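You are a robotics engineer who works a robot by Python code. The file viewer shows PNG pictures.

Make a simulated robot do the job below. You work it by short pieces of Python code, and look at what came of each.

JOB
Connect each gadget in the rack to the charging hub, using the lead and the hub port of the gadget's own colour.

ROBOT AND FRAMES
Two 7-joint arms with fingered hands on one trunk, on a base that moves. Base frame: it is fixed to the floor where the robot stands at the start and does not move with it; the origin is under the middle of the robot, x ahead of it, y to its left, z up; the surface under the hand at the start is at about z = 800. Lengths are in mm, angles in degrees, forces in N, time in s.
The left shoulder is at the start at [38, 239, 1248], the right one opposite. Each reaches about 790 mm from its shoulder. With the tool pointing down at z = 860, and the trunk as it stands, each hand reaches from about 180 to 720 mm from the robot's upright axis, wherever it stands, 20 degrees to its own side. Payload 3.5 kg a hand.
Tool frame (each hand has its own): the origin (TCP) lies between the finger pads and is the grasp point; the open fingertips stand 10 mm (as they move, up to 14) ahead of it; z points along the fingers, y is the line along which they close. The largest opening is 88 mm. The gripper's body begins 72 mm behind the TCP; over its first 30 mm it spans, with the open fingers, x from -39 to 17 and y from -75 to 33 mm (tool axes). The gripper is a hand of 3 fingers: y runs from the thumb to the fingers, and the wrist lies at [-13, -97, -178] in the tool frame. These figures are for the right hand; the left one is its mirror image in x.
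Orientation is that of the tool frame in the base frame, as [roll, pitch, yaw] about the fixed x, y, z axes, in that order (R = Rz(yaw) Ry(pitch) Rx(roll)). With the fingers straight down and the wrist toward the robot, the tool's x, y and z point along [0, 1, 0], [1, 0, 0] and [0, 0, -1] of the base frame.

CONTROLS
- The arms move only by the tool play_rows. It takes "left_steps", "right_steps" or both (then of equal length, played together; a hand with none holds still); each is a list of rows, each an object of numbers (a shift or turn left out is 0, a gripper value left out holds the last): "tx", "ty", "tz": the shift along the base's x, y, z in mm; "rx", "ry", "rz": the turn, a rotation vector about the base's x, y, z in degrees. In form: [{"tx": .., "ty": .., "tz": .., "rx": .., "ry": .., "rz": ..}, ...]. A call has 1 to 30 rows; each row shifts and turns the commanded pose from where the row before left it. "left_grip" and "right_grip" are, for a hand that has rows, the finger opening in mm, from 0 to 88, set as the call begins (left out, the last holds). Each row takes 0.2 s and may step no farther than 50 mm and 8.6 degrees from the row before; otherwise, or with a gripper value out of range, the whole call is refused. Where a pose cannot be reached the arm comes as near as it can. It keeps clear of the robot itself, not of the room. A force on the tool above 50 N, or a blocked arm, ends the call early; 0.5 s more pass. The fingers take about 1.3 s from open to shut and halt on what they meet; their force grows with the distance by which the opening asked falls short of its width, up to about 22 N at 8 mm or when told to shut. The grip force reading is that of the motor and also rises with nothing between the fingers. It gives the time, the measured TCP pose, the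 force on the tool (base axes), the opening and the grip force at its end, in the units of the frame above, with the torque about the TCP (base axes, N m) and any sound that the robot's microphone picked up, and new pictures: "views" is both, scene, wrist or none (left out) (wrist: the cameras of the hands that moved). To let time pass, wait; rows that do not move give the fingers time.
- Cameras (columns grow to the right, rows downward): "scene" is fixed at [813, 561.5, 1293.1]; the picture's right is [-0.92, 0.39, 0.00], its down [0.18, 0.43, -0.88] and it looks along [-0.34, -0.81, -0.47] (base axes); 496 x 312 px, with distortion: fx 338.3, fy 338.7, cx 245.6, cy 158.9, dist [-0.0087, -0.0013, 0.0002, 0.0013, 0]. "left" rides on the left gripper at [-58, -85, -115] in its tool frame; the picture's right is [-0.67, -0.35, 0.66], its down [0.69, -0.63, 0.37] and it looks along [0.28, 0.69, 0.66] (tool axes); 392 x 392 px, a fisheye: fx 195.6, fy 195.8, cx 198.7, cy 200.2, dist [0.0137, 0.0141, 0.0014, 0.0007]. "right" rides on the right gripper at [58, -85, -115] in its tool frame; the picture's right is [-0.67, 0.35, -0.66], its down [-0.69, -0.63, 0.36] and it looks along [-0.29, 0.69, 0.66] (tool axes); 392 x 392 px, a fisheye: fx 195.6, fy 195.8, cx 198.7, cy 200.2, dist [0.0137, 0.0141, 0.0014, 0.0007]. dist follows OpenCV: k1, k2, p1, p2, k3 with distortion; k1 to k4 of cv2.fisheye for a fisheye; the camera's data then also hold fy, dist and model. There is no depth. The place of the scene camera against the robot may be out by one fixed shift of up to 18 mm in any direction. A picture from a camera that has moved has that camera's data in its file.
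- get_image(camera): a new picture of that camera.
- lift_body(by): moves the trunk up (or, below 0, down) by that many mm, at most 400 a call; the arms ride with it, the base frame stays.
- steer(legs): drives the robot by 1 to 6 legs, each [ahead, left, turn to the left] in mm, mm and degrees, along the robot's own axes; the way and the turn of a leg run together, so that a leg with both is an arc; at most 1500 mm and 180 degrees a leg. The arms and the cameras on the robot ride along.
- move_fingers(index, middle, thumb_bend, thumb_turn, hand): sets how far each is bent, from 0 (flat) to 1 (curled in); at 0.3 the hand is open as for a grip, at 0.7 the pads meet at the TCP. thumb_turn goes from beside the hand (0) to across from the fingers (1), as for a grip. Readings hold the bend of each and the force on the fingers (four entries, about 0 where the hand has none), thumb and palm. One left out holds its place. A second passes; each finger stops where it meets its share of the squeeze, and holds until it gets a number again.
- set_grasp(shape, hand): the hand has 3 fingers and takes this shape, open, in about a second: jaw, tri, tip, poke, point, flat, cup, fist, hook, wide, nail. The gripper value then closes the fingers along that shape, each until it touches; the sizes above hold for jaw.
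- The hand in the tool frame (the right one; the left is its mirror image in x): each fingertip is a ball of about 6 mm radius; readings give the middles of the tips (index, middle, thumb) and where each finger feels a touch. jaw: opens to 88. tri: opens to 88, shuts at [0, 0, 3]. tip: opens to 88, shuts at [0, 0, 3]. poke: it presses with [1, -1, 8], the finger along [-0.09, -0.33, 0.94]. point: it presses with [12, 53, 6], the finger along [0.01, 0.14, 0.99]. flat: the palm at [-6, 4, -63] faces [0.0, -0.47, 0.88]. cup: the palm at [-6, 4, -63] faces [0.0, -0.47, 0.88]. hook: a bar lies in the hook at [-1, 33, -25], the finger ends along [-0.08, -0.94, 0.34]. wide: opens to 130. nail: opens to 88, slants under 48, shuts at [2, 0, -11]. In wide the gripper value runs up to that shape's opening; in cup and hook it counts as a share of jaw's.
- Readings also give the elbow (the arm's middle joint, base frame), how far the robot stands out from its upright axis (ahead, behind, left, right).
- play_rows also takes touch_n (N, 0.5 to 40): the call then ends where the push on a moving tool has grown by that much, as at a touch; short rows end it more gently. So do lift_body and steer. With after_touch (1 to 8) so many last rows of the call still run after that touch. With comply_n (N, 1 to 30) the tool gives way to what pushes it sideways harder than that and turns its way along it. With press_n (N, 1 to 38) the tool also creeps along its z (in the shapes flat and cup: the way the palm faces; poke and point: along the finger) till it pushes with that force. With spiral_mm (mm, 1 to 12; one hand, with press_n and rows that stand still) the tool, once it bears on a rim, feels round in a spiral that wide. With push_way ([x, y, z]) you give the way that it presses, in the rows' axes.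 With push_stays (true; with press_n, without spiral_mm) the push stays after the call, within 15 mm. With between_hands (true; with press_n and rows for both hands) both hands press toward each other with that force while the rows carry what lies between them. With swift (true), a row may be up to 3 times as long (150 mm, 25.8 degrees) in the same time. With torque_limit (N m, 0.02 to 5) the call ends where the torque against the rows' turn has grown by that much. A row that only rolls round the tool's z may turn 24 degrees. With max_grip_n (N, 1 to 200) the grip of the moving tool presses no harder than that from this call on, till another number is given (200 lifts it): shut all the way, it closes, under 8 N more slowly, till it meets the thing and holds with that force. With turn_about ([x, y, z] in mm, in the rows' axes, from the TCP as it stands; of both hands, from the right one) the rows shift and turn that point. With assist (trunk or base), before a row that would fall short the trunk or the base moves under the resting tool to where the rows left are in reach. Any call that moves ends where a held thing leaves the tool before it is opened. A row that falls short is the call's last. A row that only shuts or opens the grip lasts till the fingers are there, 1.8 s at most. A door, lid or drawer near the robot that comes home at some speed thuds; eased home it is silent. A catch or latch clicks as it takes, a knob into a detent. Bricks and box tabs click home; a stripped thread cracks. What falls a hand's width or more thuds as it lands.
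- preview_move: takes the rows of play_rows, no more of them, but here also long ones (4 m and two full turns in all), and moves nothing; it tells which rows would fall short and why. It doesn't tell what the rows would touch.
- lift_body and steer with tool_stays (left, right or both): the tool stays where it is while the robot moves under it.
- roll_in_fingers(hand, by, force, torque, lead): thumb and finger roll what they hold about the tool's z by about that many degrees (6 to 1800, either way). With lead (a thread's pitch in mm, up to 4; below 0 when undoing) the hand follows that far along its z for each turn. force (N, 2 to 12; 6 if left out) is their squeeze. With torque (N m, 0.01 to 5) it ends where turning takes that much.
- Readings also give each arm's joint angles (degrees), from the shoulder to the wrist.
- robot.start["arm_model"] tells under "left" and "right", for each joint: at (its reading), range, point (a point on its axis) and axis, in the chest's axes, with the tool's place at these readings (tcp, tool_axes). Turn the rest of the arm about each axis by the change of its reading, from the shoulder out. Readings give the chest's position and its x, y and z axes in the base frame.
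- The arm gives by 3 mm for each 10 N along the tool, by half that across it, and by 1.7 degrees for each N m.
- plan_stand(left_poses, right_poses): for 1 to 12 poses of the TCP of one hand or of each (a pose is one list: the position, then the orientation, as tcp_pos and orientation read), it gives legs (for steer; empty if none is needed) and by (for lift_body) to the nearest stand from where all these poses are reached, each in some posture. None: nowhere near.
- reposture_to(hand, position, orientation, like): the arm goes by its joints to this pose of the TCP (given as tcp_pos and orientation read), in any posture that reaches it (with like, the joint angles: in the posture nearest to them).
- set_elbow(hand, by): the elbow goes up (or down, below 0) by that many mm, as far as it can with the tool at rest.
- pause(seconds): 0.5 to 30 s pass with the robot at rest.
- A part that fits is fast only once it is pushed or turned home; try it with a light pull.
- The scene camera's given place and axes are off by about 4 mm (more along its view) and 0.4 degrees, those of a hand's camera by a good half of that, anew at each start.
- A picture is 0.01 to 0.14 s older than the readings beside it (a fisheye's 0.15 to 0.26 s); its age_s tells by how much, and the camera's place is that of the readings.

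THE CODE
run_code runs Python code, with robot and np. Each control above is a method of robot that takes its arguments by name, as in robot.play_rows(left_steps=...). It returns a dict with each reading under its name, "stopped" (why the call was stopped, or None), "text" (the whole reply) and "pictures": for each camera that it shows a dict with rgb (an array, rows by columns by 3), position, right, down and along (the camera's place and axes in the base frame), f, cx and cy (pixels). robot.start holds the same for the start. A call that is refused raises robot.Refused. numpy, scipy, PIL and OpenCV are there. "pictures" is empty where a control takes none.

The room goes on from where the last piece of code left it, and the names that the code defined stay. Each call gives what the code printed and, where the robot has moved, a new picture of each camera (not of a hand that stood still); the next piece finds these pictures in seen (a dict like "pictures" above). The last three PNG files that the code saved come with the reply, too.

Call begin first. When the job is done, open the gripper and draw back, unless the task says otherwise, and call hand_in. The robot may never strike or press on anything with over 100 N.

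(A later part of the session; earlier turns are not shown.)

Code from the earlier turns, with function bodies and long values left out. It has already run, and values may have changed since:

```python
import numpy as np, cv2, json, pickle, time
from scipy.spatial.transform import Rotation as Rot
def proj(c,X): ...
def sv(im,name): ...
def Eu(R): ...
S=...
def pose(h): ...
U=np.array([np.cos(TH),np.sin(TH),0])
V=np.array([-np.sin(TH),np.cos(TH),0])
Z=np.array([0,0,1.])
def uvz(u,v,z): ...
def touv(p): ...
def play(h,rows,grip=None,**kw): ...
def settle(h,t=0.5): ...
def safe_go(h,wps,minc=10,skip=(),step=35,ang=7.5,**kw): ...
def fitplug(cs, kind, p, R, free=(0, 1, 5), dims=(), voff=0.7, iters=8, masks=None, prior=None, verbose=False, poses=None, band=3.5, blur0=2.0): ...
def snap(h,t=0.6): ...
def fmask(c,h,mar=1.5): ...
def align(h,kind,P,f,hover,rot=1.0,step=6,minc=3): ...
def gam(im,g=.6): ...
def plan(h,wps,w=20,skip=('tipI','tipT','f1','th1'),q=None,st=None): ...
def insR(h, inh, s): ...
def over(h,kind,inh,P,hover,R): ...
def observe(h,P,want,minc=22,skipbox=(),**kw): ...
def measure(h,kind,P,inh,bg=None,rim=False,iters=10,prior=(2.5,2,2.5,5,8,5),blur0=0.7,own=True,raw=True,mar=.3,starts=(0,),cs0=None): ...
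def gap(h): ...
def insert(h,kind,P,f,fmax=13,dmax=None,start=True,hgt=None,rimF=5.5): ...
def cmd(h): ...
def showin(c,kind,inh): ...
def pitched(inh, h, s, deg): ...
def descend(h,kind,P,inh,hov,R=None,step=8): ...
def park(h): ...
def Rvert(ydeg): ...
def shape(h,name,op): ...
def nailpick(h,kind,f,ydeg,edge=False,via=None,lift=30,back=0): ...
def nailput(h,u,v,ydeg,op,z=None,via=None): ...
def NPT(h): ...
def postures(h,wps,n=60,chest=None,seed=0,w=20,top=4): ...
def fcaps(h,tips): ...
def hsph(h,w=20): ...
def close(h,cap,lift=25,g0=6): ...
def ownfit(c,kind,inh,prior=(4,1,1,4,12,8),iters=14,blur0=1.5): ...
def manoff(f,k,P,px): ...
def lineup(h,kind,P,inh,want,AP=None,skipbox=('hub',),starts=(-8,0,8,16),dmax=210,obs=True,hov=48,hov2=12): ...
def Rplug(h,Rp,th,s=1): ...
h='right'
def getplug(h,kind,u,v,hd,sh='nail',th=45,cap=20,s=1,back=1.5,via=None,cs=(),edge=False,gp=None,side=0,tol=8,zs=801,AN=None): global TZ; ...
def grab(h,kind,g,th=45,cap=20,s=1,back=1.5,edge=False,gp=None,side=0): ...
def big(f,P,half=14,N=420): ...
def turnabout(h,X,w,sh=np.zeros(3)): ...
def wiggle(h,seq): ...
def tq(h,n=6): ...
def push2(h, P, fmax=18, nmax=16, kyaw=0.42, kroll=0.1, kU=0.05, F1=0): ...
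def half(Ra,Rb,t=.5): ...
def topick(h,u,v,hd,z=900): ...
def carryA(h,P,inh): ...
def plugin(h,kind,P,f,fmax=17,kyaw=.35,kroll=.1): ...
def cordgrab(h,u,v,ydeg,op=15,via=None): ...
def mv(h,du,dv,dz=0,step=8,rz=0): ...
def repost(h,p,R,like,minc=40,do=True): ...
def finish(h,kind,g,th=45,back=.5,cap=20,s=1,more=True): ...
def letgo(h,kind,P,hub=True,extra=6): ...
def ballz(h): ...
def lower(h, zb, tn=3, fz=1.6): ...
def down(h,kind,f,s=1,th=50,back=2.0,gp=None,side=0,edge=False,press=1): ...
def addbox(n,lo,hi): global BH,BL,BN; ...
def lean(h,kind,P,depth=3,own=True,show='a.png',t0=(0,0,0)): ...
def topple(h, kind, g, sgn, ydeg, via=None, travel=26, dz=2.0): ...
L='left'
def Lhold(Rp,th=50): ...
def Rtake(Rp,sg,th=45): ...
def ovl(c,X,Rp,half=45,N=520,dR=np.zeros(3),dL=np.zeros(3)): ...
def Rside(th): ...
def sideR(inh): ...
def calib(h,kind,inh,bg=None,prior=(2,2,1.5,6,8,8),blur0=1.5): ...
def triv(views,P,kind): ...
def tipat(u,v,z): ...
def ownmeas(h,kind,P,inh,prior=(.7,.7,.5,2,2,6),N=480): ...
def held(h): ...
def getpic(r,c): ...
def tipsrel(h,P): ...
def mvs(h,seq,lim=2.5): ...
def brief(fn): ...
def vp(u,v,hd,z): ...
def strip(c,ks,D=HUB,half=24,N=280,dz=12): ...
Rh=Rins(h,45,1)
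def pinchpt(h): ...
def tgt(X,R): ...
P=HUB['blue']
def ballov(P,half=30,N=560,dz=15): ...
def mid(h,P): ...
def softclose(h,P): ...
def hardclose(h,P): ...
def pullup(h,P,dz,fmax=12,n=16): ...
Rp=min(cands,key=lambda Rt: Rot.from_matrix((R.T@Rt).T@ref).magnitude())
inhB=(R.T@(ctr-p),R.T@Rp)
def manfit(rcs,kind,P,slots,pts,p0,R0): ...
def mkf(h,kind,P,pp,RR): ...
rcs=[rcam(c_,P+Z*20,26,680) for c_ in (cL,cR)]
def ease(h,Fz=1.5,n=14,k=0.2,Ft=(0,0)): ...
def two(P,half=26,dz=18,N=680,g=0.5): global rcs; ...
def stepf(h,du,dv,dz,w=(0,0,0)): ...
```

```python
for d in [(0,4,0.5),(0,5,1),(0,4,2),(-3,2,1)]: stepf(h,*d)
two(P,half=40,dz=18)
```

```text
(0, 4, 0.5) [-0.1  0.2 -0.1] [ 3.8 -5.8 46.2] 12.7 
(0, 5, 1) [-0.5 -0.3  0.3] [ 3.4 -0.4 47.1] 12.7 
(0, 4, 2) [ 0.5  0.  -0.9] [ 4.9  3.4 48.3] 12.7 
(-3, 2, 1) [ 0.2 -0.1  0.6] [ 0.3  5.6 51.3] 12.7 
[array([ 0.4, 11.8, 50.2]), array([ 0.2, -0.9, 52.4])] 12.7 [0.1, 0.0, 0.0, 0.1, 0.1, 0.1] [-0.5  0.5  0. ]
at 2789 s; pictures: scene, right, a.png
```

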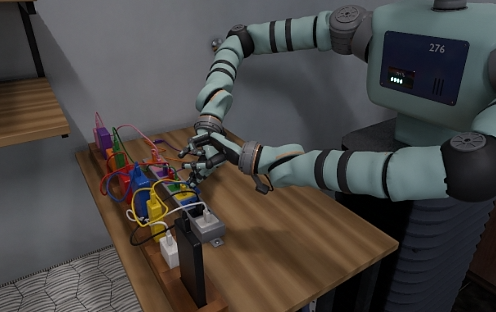

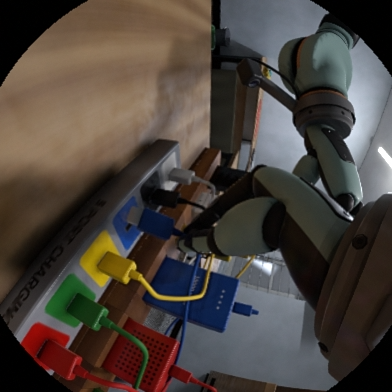

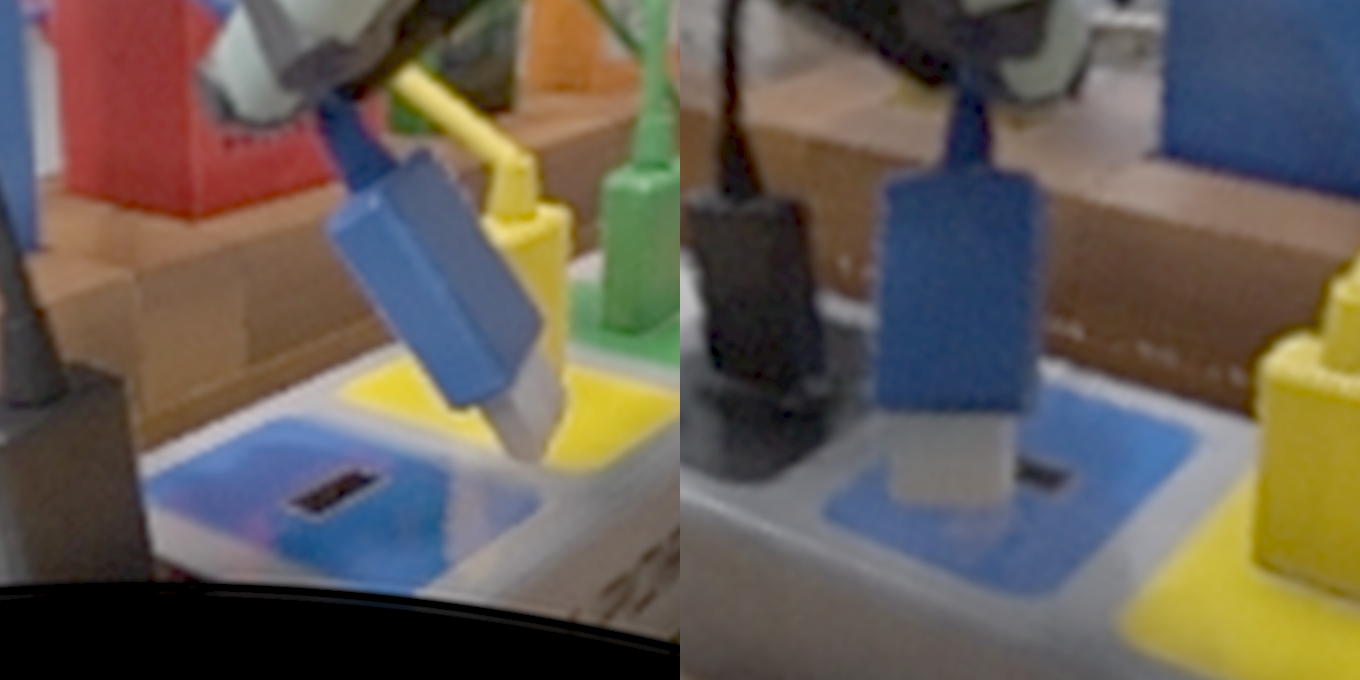

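```python
print(safe_go(h,[(tgt(P+uvz(-28,8,42),Rh),Rh),(tgt(P+uvz(-29,8,20),Rh),Rh)],minc=5,step=5))
two(P+uvz(-35,0,-15),half=48,dz=15)
```

```text
True
[array([ 5.2, 14.6, 34.3]), array([ 5. ,  1.9, 36.5])] 12.7 [0.0, 0.0, 0.1, 0.1, 0.1, 0.1] [0.  0.2 0.1]
at 2792 s; pictures: scene, right, a.png
```

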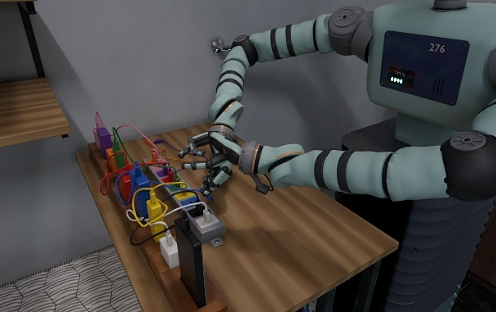

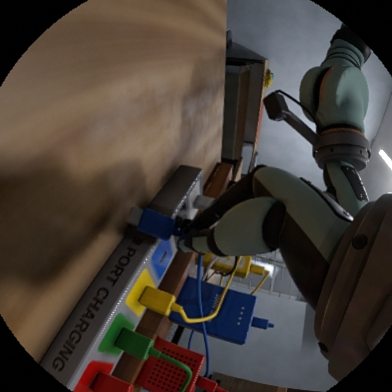

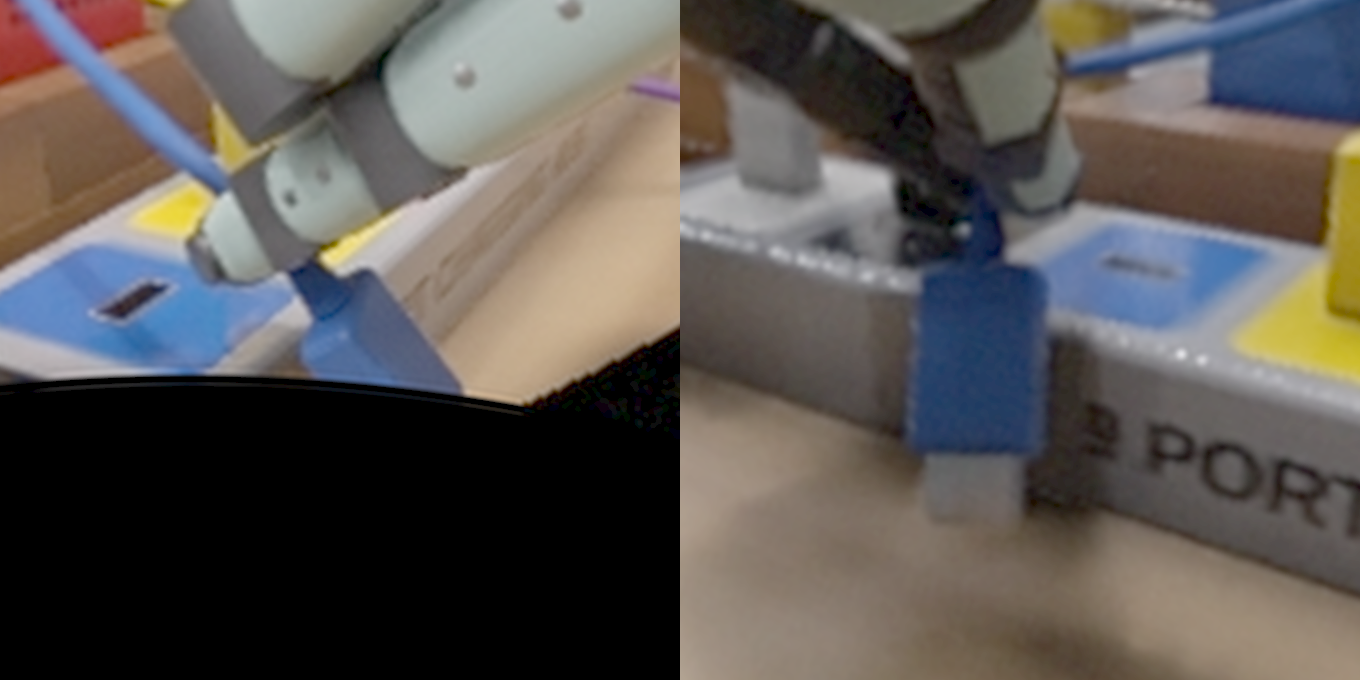

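```python
for d in [(0,0,-4),(0,0,-4),(0,0,-2),(0,0,-1.5),(0,0,-1.5)]:
    r=stepf(h,*d)
    if touv(r[h+'_ft_force'])[2]>1.3: break
two(P+uvz(-35,0,-15),half=48,dz=15)
```

```text
(0, 0, -4) [ 0.  -1.   0.5] [-28.7   7.2  16.4] 12.7 
(0, 0, -4) [-0.8  0.1 -0.7] [-29.4   8.   14. ] 12.7 
(0, 0, -2) [-1.   1.   0.1] [-29.    8.6  10.5] 12.7 
(0, 0, -1.5) [0.6 0.8 0.4] [-30.4   8.    9.1] 12.7 
(0, 0, -1.5) [ 0.2  0.8 -0.3] [-30.4   8.8   8. ] 12.7 
[array([ 4.7, 15.2, 22. ]), array([ 4.5,  2.5, 24.2])] 12.7 [0.0, 0.0, 0.1, 0.0, 0.2, 0.1] [ 0.1 -0.9  0.7]
at 2798 s; pictures: scene, right, a.png
```

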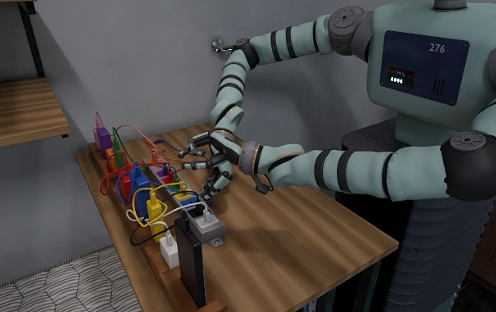

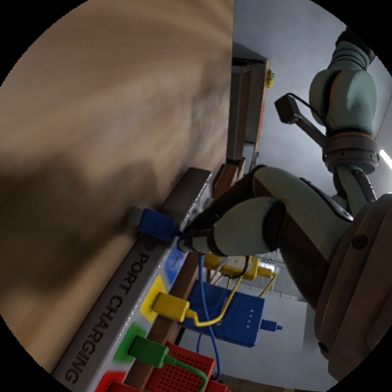

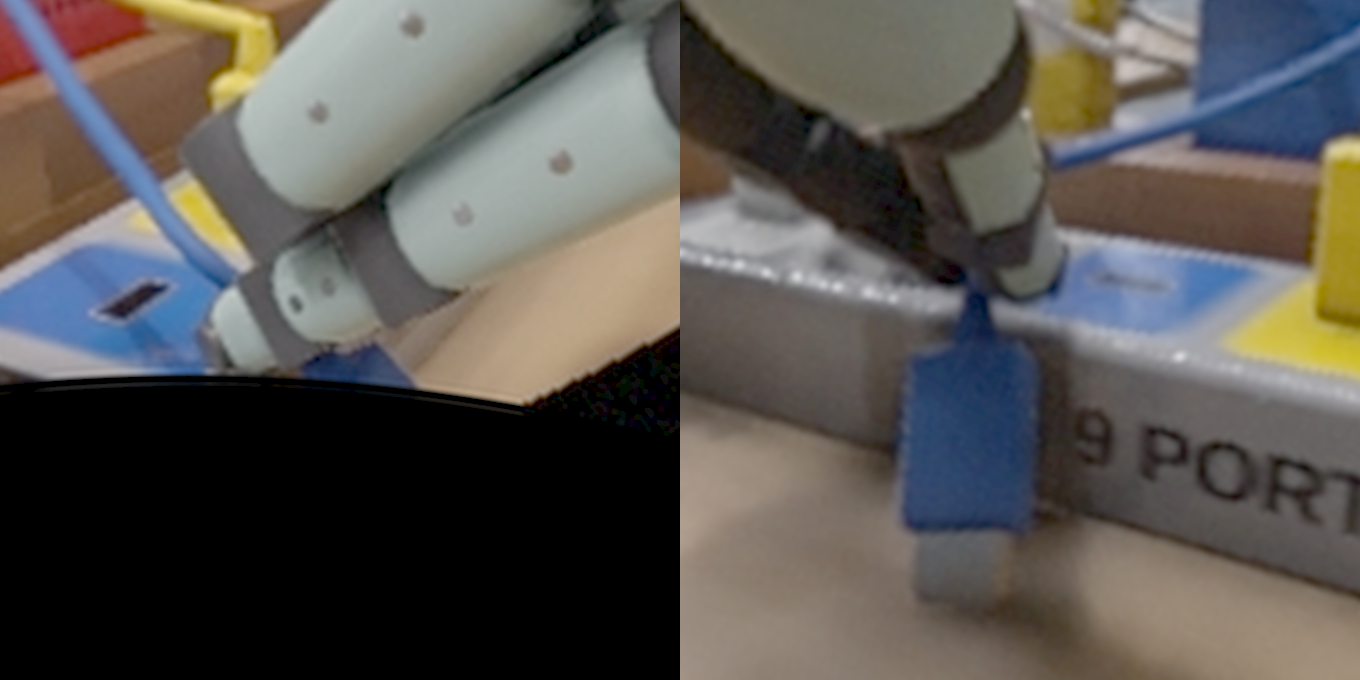

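```python
stepf(h,-1,0,-1.5)
play(h,[{}]*6,grip=16)
mv(h,-6,0,12,step=4); mv(h,-10,0,25,step=8)
two(P+uvz(-35,0,-15),half=60,dz=15)
```

```text
(-1, 0, -1.5) [-0.6 -0.3 -0.2] [-30.2   7.8   6. ] 12.7 
[array([-12.2,  19.5,  59.7]), array([-11.2,  -8.9,  60.7])] 28.4 [0.0, 0.1, 0.0, 0.1, 0.0, 0.0] [-0.7  0.   0.8]
at 2803 s; pictures: scene, right, a.png
```

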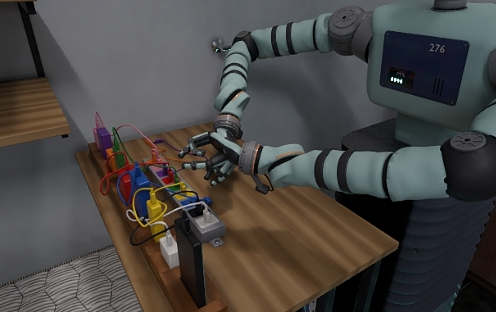

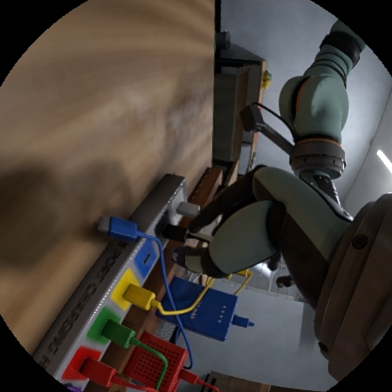

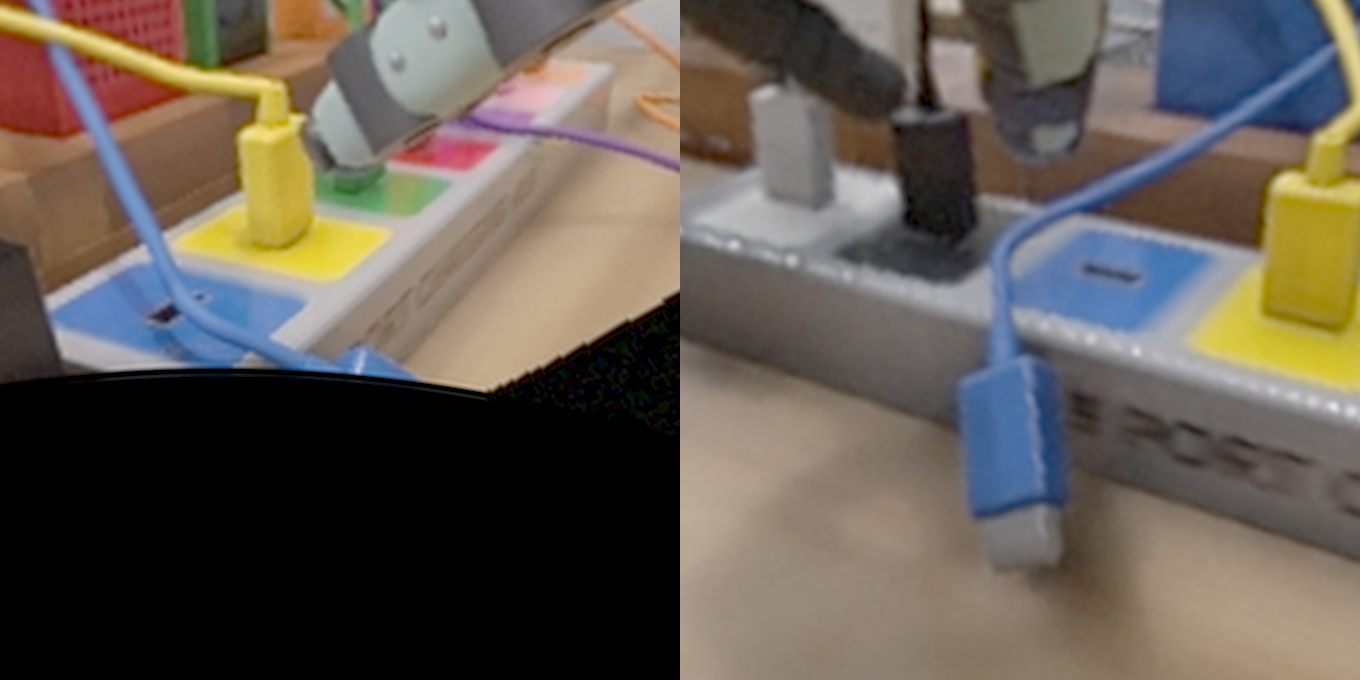

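```python
X0=P+uvz(-50,0,-12)
S.el=(.25,.55)
print(observe(L,X0-Z*10,(-.35,.85,.4),skipbox=('hub',),dmax=220))
two(X0,half=34,dz=0)
print([np.round(touv(rc['along']),2) for rc in rcs],[np.round(touv(rc['right']),2) for rc in rcs])
```

```text
view left True of 60 D 187 dir [-0.33  0.86  0.38] tcp [ 495. -167.  880.] (18.2, 'tipT', 'o:palm')
True
[array([ 2.5, 20. , 56. ]), array([ 3.6, -8.4, 57. ])] 28.4 [0.1, 0.0, 0.0, 0.1, 0.0, 0.1] [-0.1  0.6 -0.4]
[array([ 0.33, -0.86, -0.38]), array([ 0.69,  0.44, -0.57])] [array([-0.94, -0.35,  0.  ]), array([ 0.54, -0.84,  0.  ])]
at 2809 s; pictures: scene, left, a.png
```

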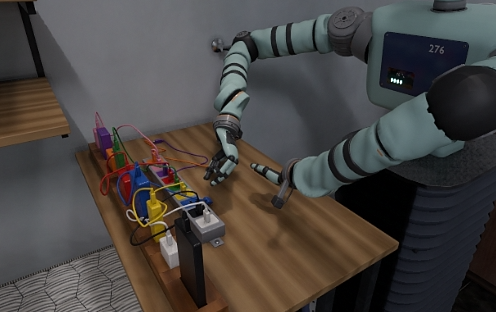

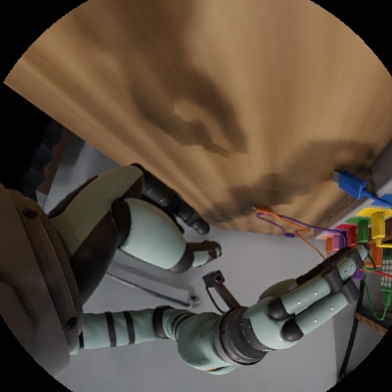

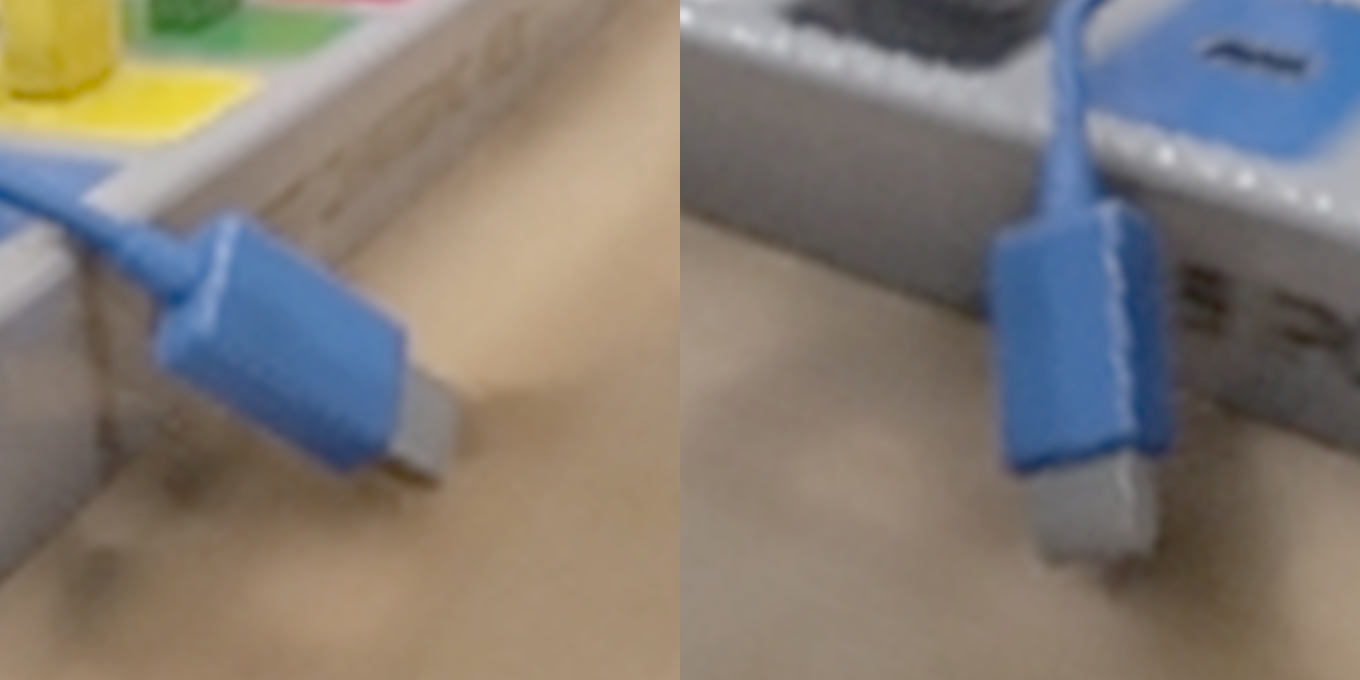

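```python
pts=[(0,'top',-1,1,(205,335)),(0,'top',-1,-1,(230,215)),(0,'body',-1,-1,(405,330)),(0,'body',-1,1,(385,445)),(0,'top',1,1,(160,352)),(0,'body',1,1,(345,472)),
 (0,'tip',-1,1,(440,480)),(0,'tip',-1,-1,(462,400)),
 (1,'top',-1,1,(315,238)),(1,'top',-1,-1,(428,208)),(1,'body',-1,1,(325,465)),(1,'body',-1,-1,(452,440)),(1,'body',1,-1,(492,448)),(1,'tip',-1,1,(360,560)),(1,'tip',-1,-1,(460,545))]
pp,RR,e=manfit(rcs,'A',P,[proj(rc,P) for rc in rcs],pts,X0,Rp)
cs=[snap(L,0),snap(h,0)]
g=fitplug(cs,'A',pp,RR,free=range(6),masks=[fmask(c_,h,0.3) for c_ in cs],voff=[1.3,0.4],iters=14,prior=(2,2,2,8,8,8))
print(touv(g['p']-P).round(1),g['off'],g['sd'])
print('axis',touv(-g['R'][:,0]).round(2),'wide',touv(g['R'][:,1]).round(2), 'manual',touv(pp-P).round(1),touv(-RR[:,0]).round(2),touv(RR[:,1]).round(2))
sv(gam(cv2.resize(g['im'],None,fx=2,fy=2)),'b.png')
print(inhB[1].round(2))
```

```text
rms px 3.9449201487457897 x [  6.9  -3.   -2.9 -32.1  38.9  -1.2] offs [array([0., 0.]), array([0., 0.])]
e [-56.5 -13.8 -29.1] tilt [-32.1  38.9  -1.2]
[-43.2  -3.3 -14.9] [[ 0.04  0.14]
 [-0.08 -0.11]] [0.43 0.54 0.68 1.12 0.56 0.43]
axis [0.61 0.47 0.64] wide [ 0.16 -0.86  0.48] manual [-43.1  -3.  -14.9] [0.6  0.48 0.64] [ 0.16 -0.85  0.5 ]
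[[ 0.7  -0.    0.71]
 [ 0.   -1.   -0.  ]
 [ 0.71  0.   -0.7 ]]
at 2809 s; pictures: b.png
```

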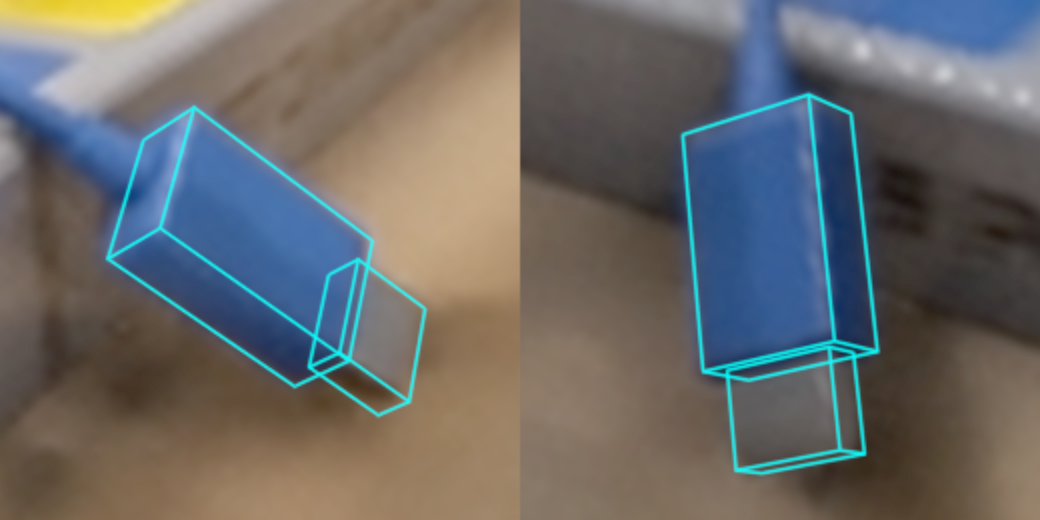

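```python
Rg=g['R']@inhB[1].T
ax=-g['R'][:,0]; nn=g['R'][:,2]; print(touv(nn))
play(h,[{}]*4,grip=24)
Xg=g['p']+ax*2.0-nn*1.0
zt=Rg[:,2]
wp=[(tgt(Xg-zt*70-U*10,half(Rh,Rg)),half(Rh,Rg)),(tgt(Xg-zt*50,Rg),Rg),(tgt(Xg-zt*22,Rg),Rg)]
plan(h,wp+[(tgt(Xg,Rg),Rg)])
```

```text
[-0.78  0.19  0.6 ]
[  76   62  -79  106 -118   53  127] 0.0 (50.8, 'palm', 'o:tipT') el [ 379. -432. 1144.]
[  87   47  -88   81 -104   77  107] 0.0 (39.2, 'f2', 'hub') el [ 428. -355. 1156.]
[  84   46  -89   78 -104   75  105] 0.0 (19.5, 'f2', 'hub') el [ 426. -357. 1142.]
[  82   46  -89   76 -104   73  103] 0.0 (12.2, 'f2', 'hub') el [ 424. -358. 1131.]
every row is in reach
at 2810 s; pictures: scene, right
```

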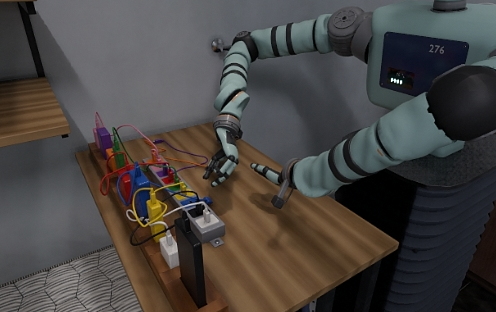

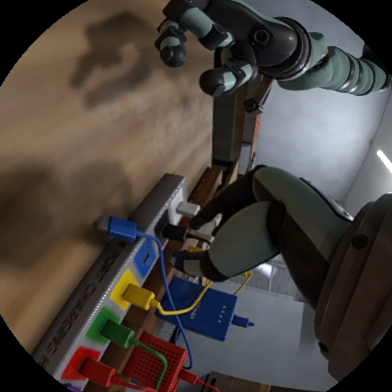

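```python
print(safe_go(h,wp,minc=8,step=12,ang=5))
settle(h,0.6)
def servo(h,X,n=3,tol=0.6):
    for i in range(n):
        settle(h,0.5); e=pinchpt(h)-X
        if np.linalg.norm(e)<tol: break
        play(h,[dict(tx=-e[0]*.8,ty=-e[1]*.8,tz=-e[2]*.8),{}])
    settle(h,0.5); return np.round(touv(pinchpt(h)-X),1)
print(servo(h,Xg-zt*22))
print(safe_go(h,[(cmd(h)[0]+zt*22,Rg)],minc=5,step=4))
print(servo(h,Xg))
def ballsin(g):
    p,R=pose(h); T=np.array(S.r[h+'_fingertips'])
    return [np.round((p+R@t-g['p'])@g['R'],1) for t in (T[0],T[2])]
cs=[snap(L,0.5),snap(h,0)]
g2=fitplug(cs,'A',g['p'],g['R'],free=range(6),masks=[fmask(c_,h,0.3) for c_ in cs],voff=[1.3,0.2],iters=12,prior=(2,2,2,4,4,4))
print(touv(g2['p']-P).round(1),g2['off'],ballsin(g2),ballsin(g))
sv(gam(cv2.resize(g2['im'],None,fx=2,fy=2)),'b.png')
sv(ballov(g['p'],half=28,dz=0),'a.png')
```

```text
True
[1.6 0.4 0.8]
NOT DONE [  81.   45.  -88.   76. -105.   74.  103.] 0.0 (-0.7, 'tipI', 'table') every row is in reach
False
[-0.1 -0.6  0.1]
[-42.2  -3.3 -14.9] [[ 0.4   0.12]
 [ 0.02 -0.01]] [array([ -1.1, -19. ,  -0.5]), array([-1.1, 19.6,  0.3])] [array([ -1.9, -18.8,  -1. ]), array([-1.5, 19.8, -1. ])]
at 2823 s; pictures: scene, right, b.png, a.png
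```

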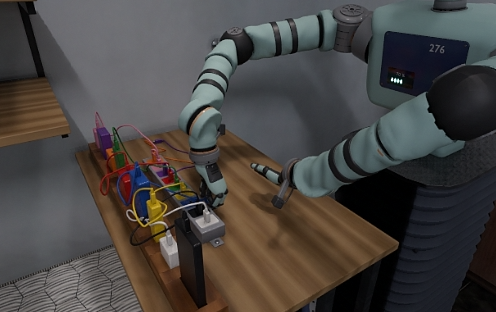

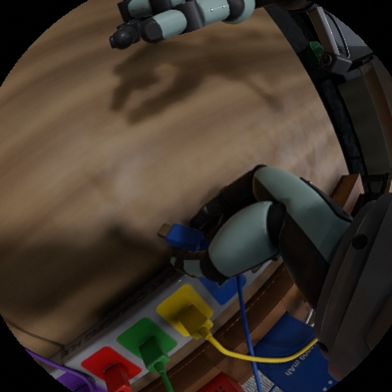

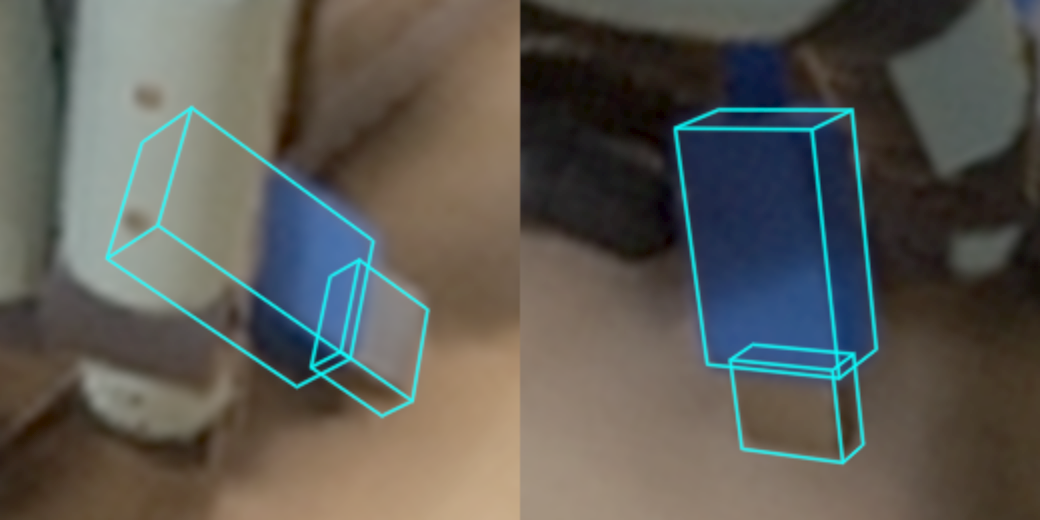

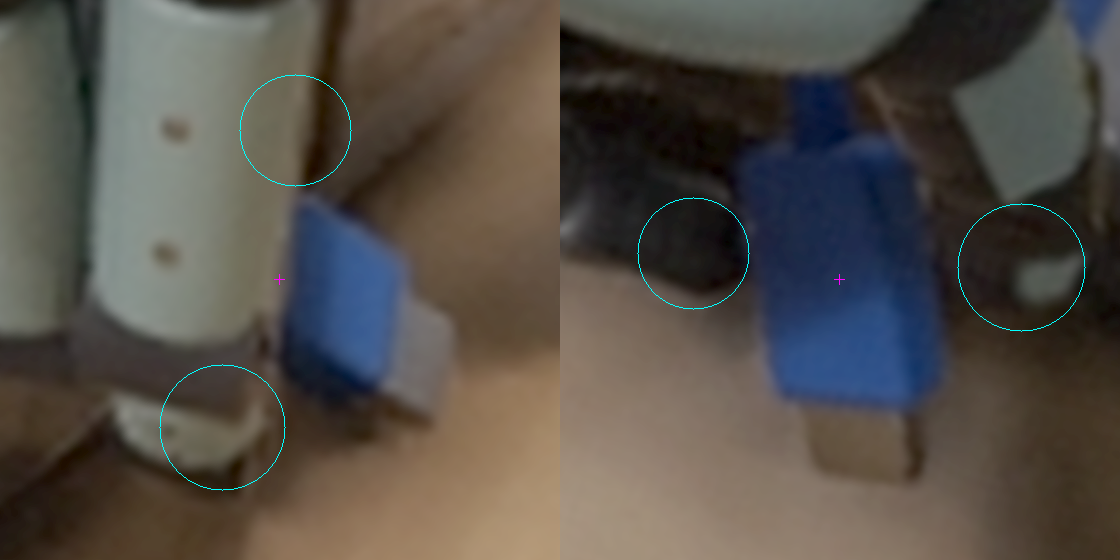

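```python
print(np.round(touv(S.r[h+'_ft_force']),1),S.r[h+'_finger forces'])
softclose(h,P)
def refit(g,pr=(2,2,2,5,5,5)):
    cs=[snap(L,0.5),snap(h,0)]
    g2=fitplug(cs,'A',g['p'],g['R'],free=range(6),masks=[fmask(c_,h,0.3) for c_ in cs],voff=[1.3,0.2],iters=12,prior=pr)
    print(touv(g2['p']-P).round(1),'turn',np.round(Rot.from_matrix(g['R'].T@g2['R']).as_rotvec(degrees=True),1),ballsin(g2),gap(h))
    sv(gam(cv2.resize(g2['im'],None,fx=2,fy=2)),'b.png'); return g2
g3=refit(g2)
```

```text
[0.2 1.  0.2] [0.0, 0.1, 0.0, 0.0, 0.0, 0.0]
soft [array([-44.7,   7.4, -20.2]), array([-39. , -12.3,  -6.8])] 24.3 [6.3, 0.0, 0.0, 0.0, 6.3, 0.0] [-0.4 -0.7  0.1]
[-42.7  -2.2 -14.6] turn [-2.3 -1.9 -0.6] [array([  0.5, -11.3,  -0.7]), array([-2.7, 12.9,  0.9])] 24.3
at 2825 s; pictures: scene, right, b.png
```

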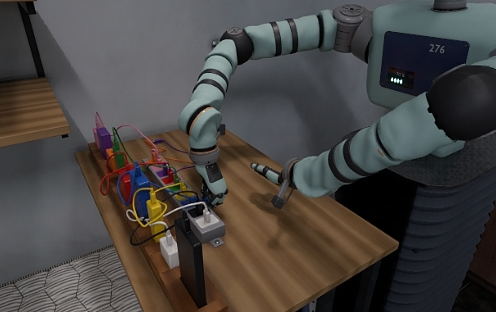

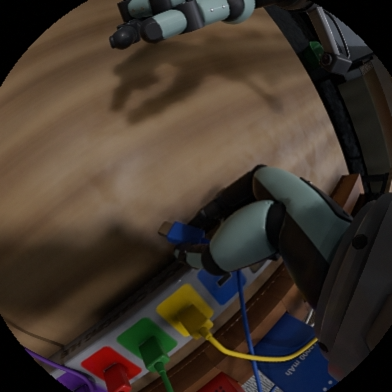

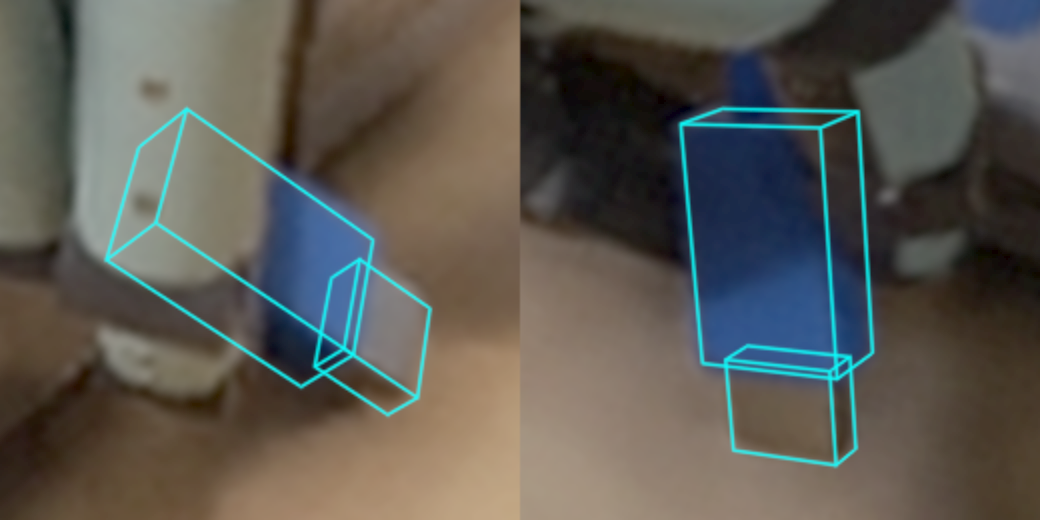

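```python
play(h,[{}]*4,grip=21)
settle(h,0.5); X1=pinchpt(h)-nn*1.4+ax*1.0
print(servo(h,X1))
softclose(h,P)
g3=refit(g2)
for cap in (11,16):
    play(h,[{}]*1,grip=0,max_grip_n=cap); settle(h,0.6)
    print(cap,ballsin(g3),round(gap(h),1),S.r[h+'_finger forces'])
    if gap(h)<22: break
g4=refit(g3)
```

```text
[-0.2 -0.3 -0.5]
soft [array([-42.1,   7.5, -21.2]), array([-37.6, -13. ,  -8. ])] 24.7 [6.1, 0.1, 0.0, 0.0, 6.1, 0.0] [0.2 0.3 0.1]
[-42.6  -2.8 -14.4] turn [-1.2 -2.3  1.3] [array([ -1.2, -11.9,  -2.9]), array([-2.3, 12.7, -1.3])] 24.7
11 [array([ -1.2, -11.9,  -2.9]), array([-2.4, 11.4, -1. ])] 23.4 [9.8, 0.1, 0.0, 0.0, 9.8, 0.0]
16 [array([ -1.2, -12.3,  -1.8]), array([-2.4, 11.4, -1. ])] 23.7 [14.3, 0.1, 0.1, 0.0, 14.3, 0.0]
[-42.7  -2.5 -14.5] turn [ 0.1 -0.7  1.1] [array([ -1.5, -11.9,  -1.9]), array([-2.1, 11.8, -1.1])] 23.700000000000003
at 2836 s; pictures: scene, b.png
```

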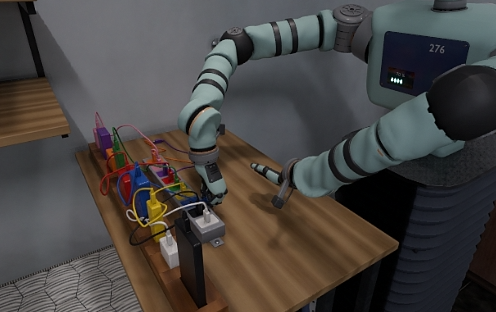

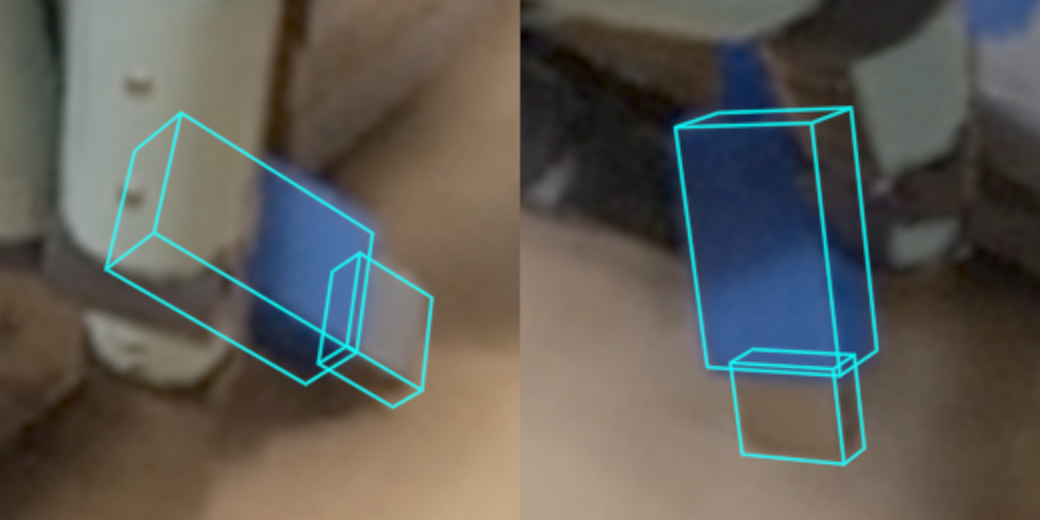

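```python
hardclose(h,P)
g5=refit(g4)
assert gap(h)>21
c=snap(h,0); inh=(c['tR2'].T@(g5['p']-c['tp2']),c['tR2'].T@g5['R'])
print(inh[0],Eu(inh[1]))
Ri=insR(h,inh,1); print(Eu(Ri))
p0,R0=cmd(h)
wp=[(p0+Z*25-U*3,R0),(p0+Z*50-U*3,half(R0,Ri)),(over(h,'A',inh,P-U*35,22,Ri),Ri)]
plan(h,wp)
print(safe_go(h,wp,minc=-2,step=8,ang=4))
print(held(h),gap(h),S.r[h+'_finger forces'])
c=snap(h); sv(showin(c,'A',inh),'p.png')
```

```text
hard [array([-42.6,   7.4, -20.7]), array([-38. , -11.7,  -8.4])] 23.200000000000003 [20.0, 0.1, 0.0, 0.0, 20.0, 0.1] [ 0.  -0.4 -0.8]
[-42.9  -2.3 -14.5] turn [ 0.5 -0.4  0.4] [array([ -1.4, -11.2,  -2.4]), array([-2.1, 12. , -1.3])] 23.200000000000003
[2.75 0.04 2.48] [179.64 -40.74  -2.54]
[ 177.06   49.19 -174.44]
[  83   48  -87   79 -105   76  103] 0.0 (21.5, 'f2', 'hub') el [ 424. -366. 1143.]
[  72   64  -77  103 -116   48  122] 0.0 (28.5, 'f2', 'hub') el [ 367. -446. 1137.]
[  49   68  -62  110 -141   20  144] 0.1 (51.6, 'palm', 'o:tipT') el [ 306. -483. 1084.]
every row is in reach
True
True 23.200000000000003 [19.9, 0.0, 0.0, 0.0, 19.8, 0.1]
at 2842 s; pictures: scene, right, b.png, p.png
```

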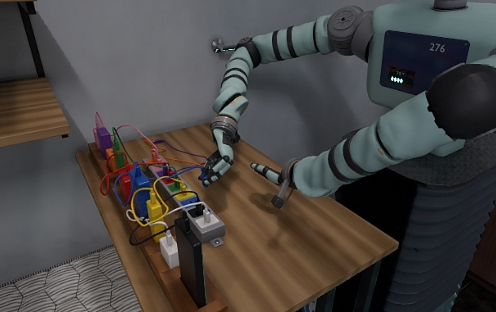

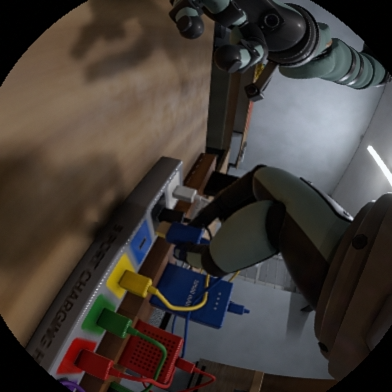

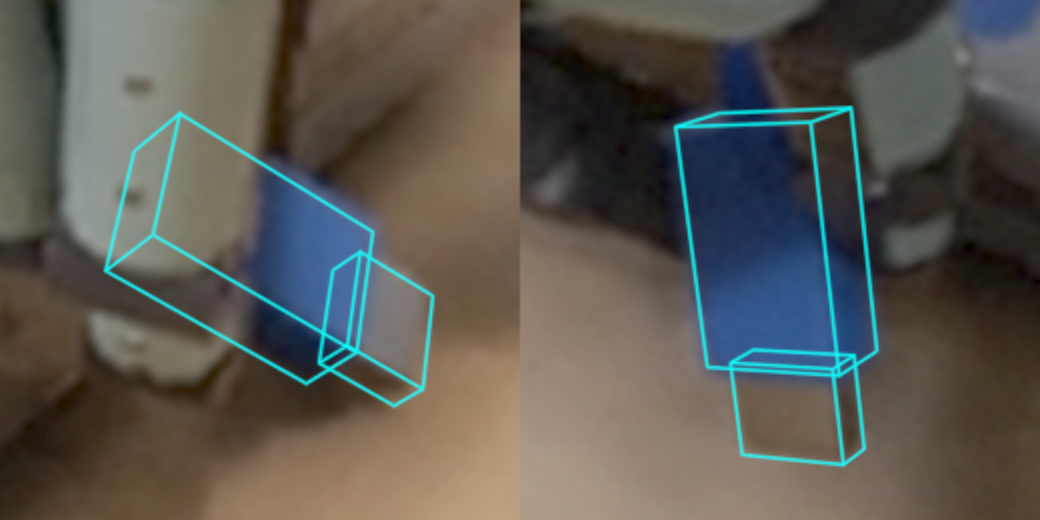

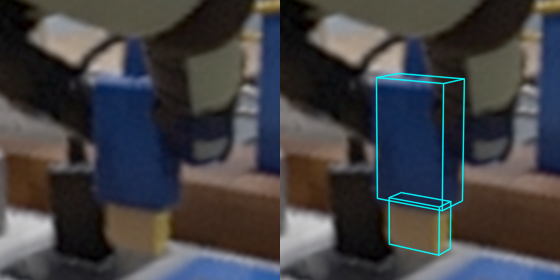

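```python
print(safe_go(L,[(pose(L)[0]+V*90-U*20+Z*30,pose(L)[1])],minc=10))
S.el=(.28,.48)
print(observe(L,P,(-.62,.68,.38),skipbox=('hub',),dmax=200))
S.bg=snap(L)
print(safe_go(h,[(over(h,'A',inh,P,11,Ri),Ri)],minc=5,step=6))
settle(h,0.6)
f=measure(h,'A',P,inh,bg=S.bg,starts=(-6,0,6),prior=(1.5,1.5,1.5,4,6,4))
sv(f['im2'],'m.png'); big(f,P)
```

```text
True
view left True of 60 D 172 dir [-0.51  0.75  0.42] tcp [ 687. -142.  969.] (49.3, 'tipI', 'o:f3')
True
True
starts [(-6, 1.38), (0, 1.05), (6, 0.83)]
tip-port [-2.2  1.4 10.6] tilt [ 2.3  0.4 -3.3] anch [(1.8, 0.98), (0.3, 0.91)] sd [0.3 0.3 0.4 1.3 1.  1. ] sc [15.3 17. ] centre-ball [-2.7  1.2 -2.5]
at 2852 s; pictures: scene, right, left, m.png, b.png
```

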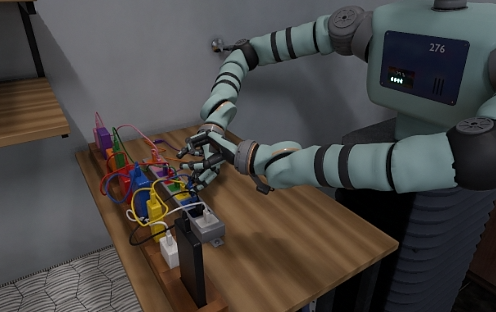

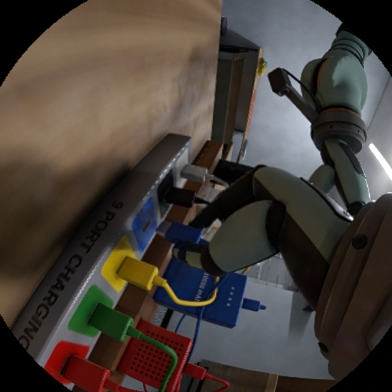

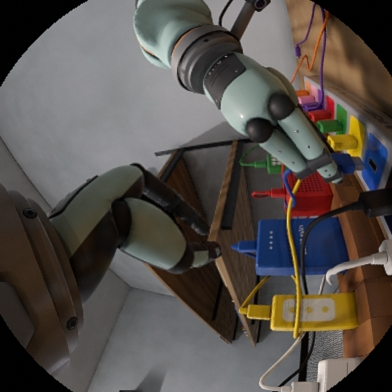

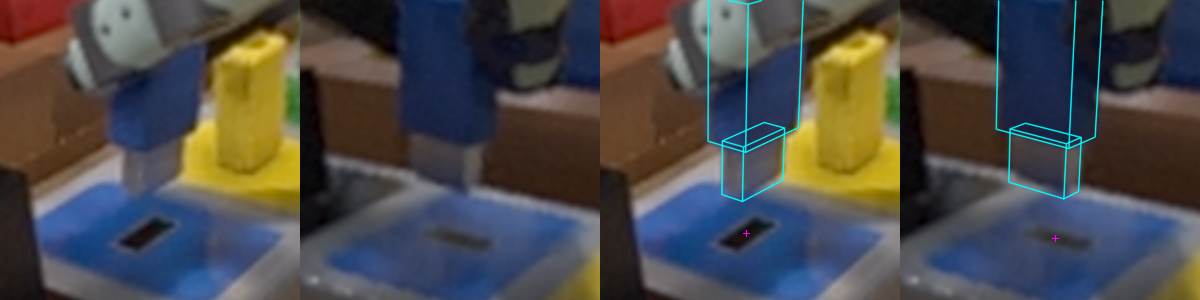

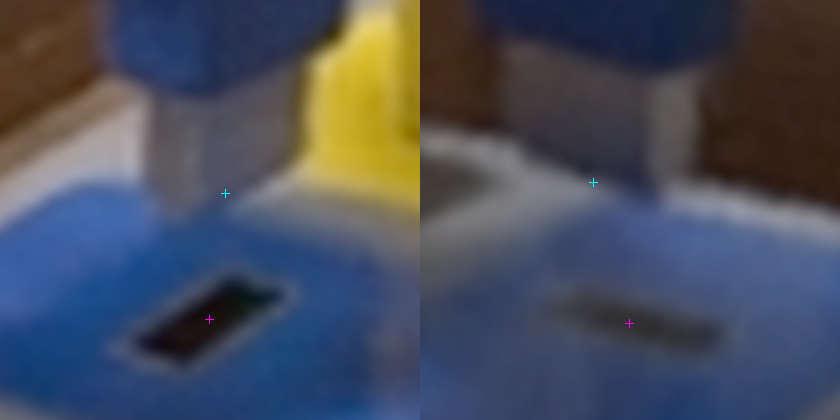

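```python
print(align(h,'A',P,f,4,step=3))
settle(h,0.8)
f=measure(h,'A',P,f['inh'],bg=S.bg,starts=(0,),prior=(1.0,1.0,1.0,3,3,3))
sv(f['im2'],'m.png'); big(f,P)
brief(insert)
```

```text
True
tip-port [ 1.  -2.1  5.5] tilt [-4.  -1.1  3.7] anch [(1.8, 0.98), (0.5, 0.9)] sd [0.3 0.4 0.4 1.5 1.4 1.2] sc [15.9 22.2] centre-ball [-2.6 -0.  -1.4]
insert (h, kind, P, f, fmax=13, dmax=None, start=True, hgt=None, rimF=5.5, bias=0.17, ku=0.08) : dmax copy to_bool JT ; DIM kind [] 'l' [] 8 + =>dmax; start to_bool JF f 'e' [] =>e; U e 0 [] * V e 1 [] * + unary_negative =>d; play h dict d 0 [] d 1 [] e 2 [] 2.5 - unary_negative ('tx', 'ty', 'tz') C3 L1 C2 ; 2.5 =>hgt; touv settle h 0.8 C2 h '_ft_force' + [] C1 S =>F0; np .zeros 3 C1 =>F; False =>snap_; L0 =>log; ('hgt', 'dmax') unary_negative bool(>) JF U F 0 [] bias max F 2 [] 0 C2 * + * ku * V F 1 [] * 0.1 * + hgt 0 bool(<) JF 1 J 0 * =>d; play h dict d 0 [] d 1 [] -1.0 ('tx', 'ty', 'tz') C3 'tx' 0 M1 'tx' 0 M1 L3 C2 =>r; hgt 1 -= =>hgt; touv r h '_ft_force' + [] C1 S .F0 - =>F; heard r C1 =>hd; log .append '%.1f:%.0f(%.0f,%.0f)g%.0f,w%.0f%s' ('hgt', 'F') 2 [] F 0 [] F 1 [] r h '_finger forces' + [] 0 [] gap h C1 hd to_bool JF ' ' hd 0 [] + J '' T7 % C1 ; r 'stopped' [] to_bool JF log .append r 'stopped' [] C1 ; J snap_ to_bool JF J hd to_bool JF 'snap' hd 0 [] contains_op JF True =>snap_; F 2 [] fmax bool(>) JF snap_ to_bool JT J hgt -3.1 bool(>) JF F 2 [] rimF bool(>) JF log .append 'on the rim?' C1 ; J ('hgt', 'dmax') unary_negative bool(>) JF J print ' ' .join log C1 C1 ; hgt S =>hgt; snap_ RET;
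at 2855 s; pictures: scene, right, m.png, b.png
```

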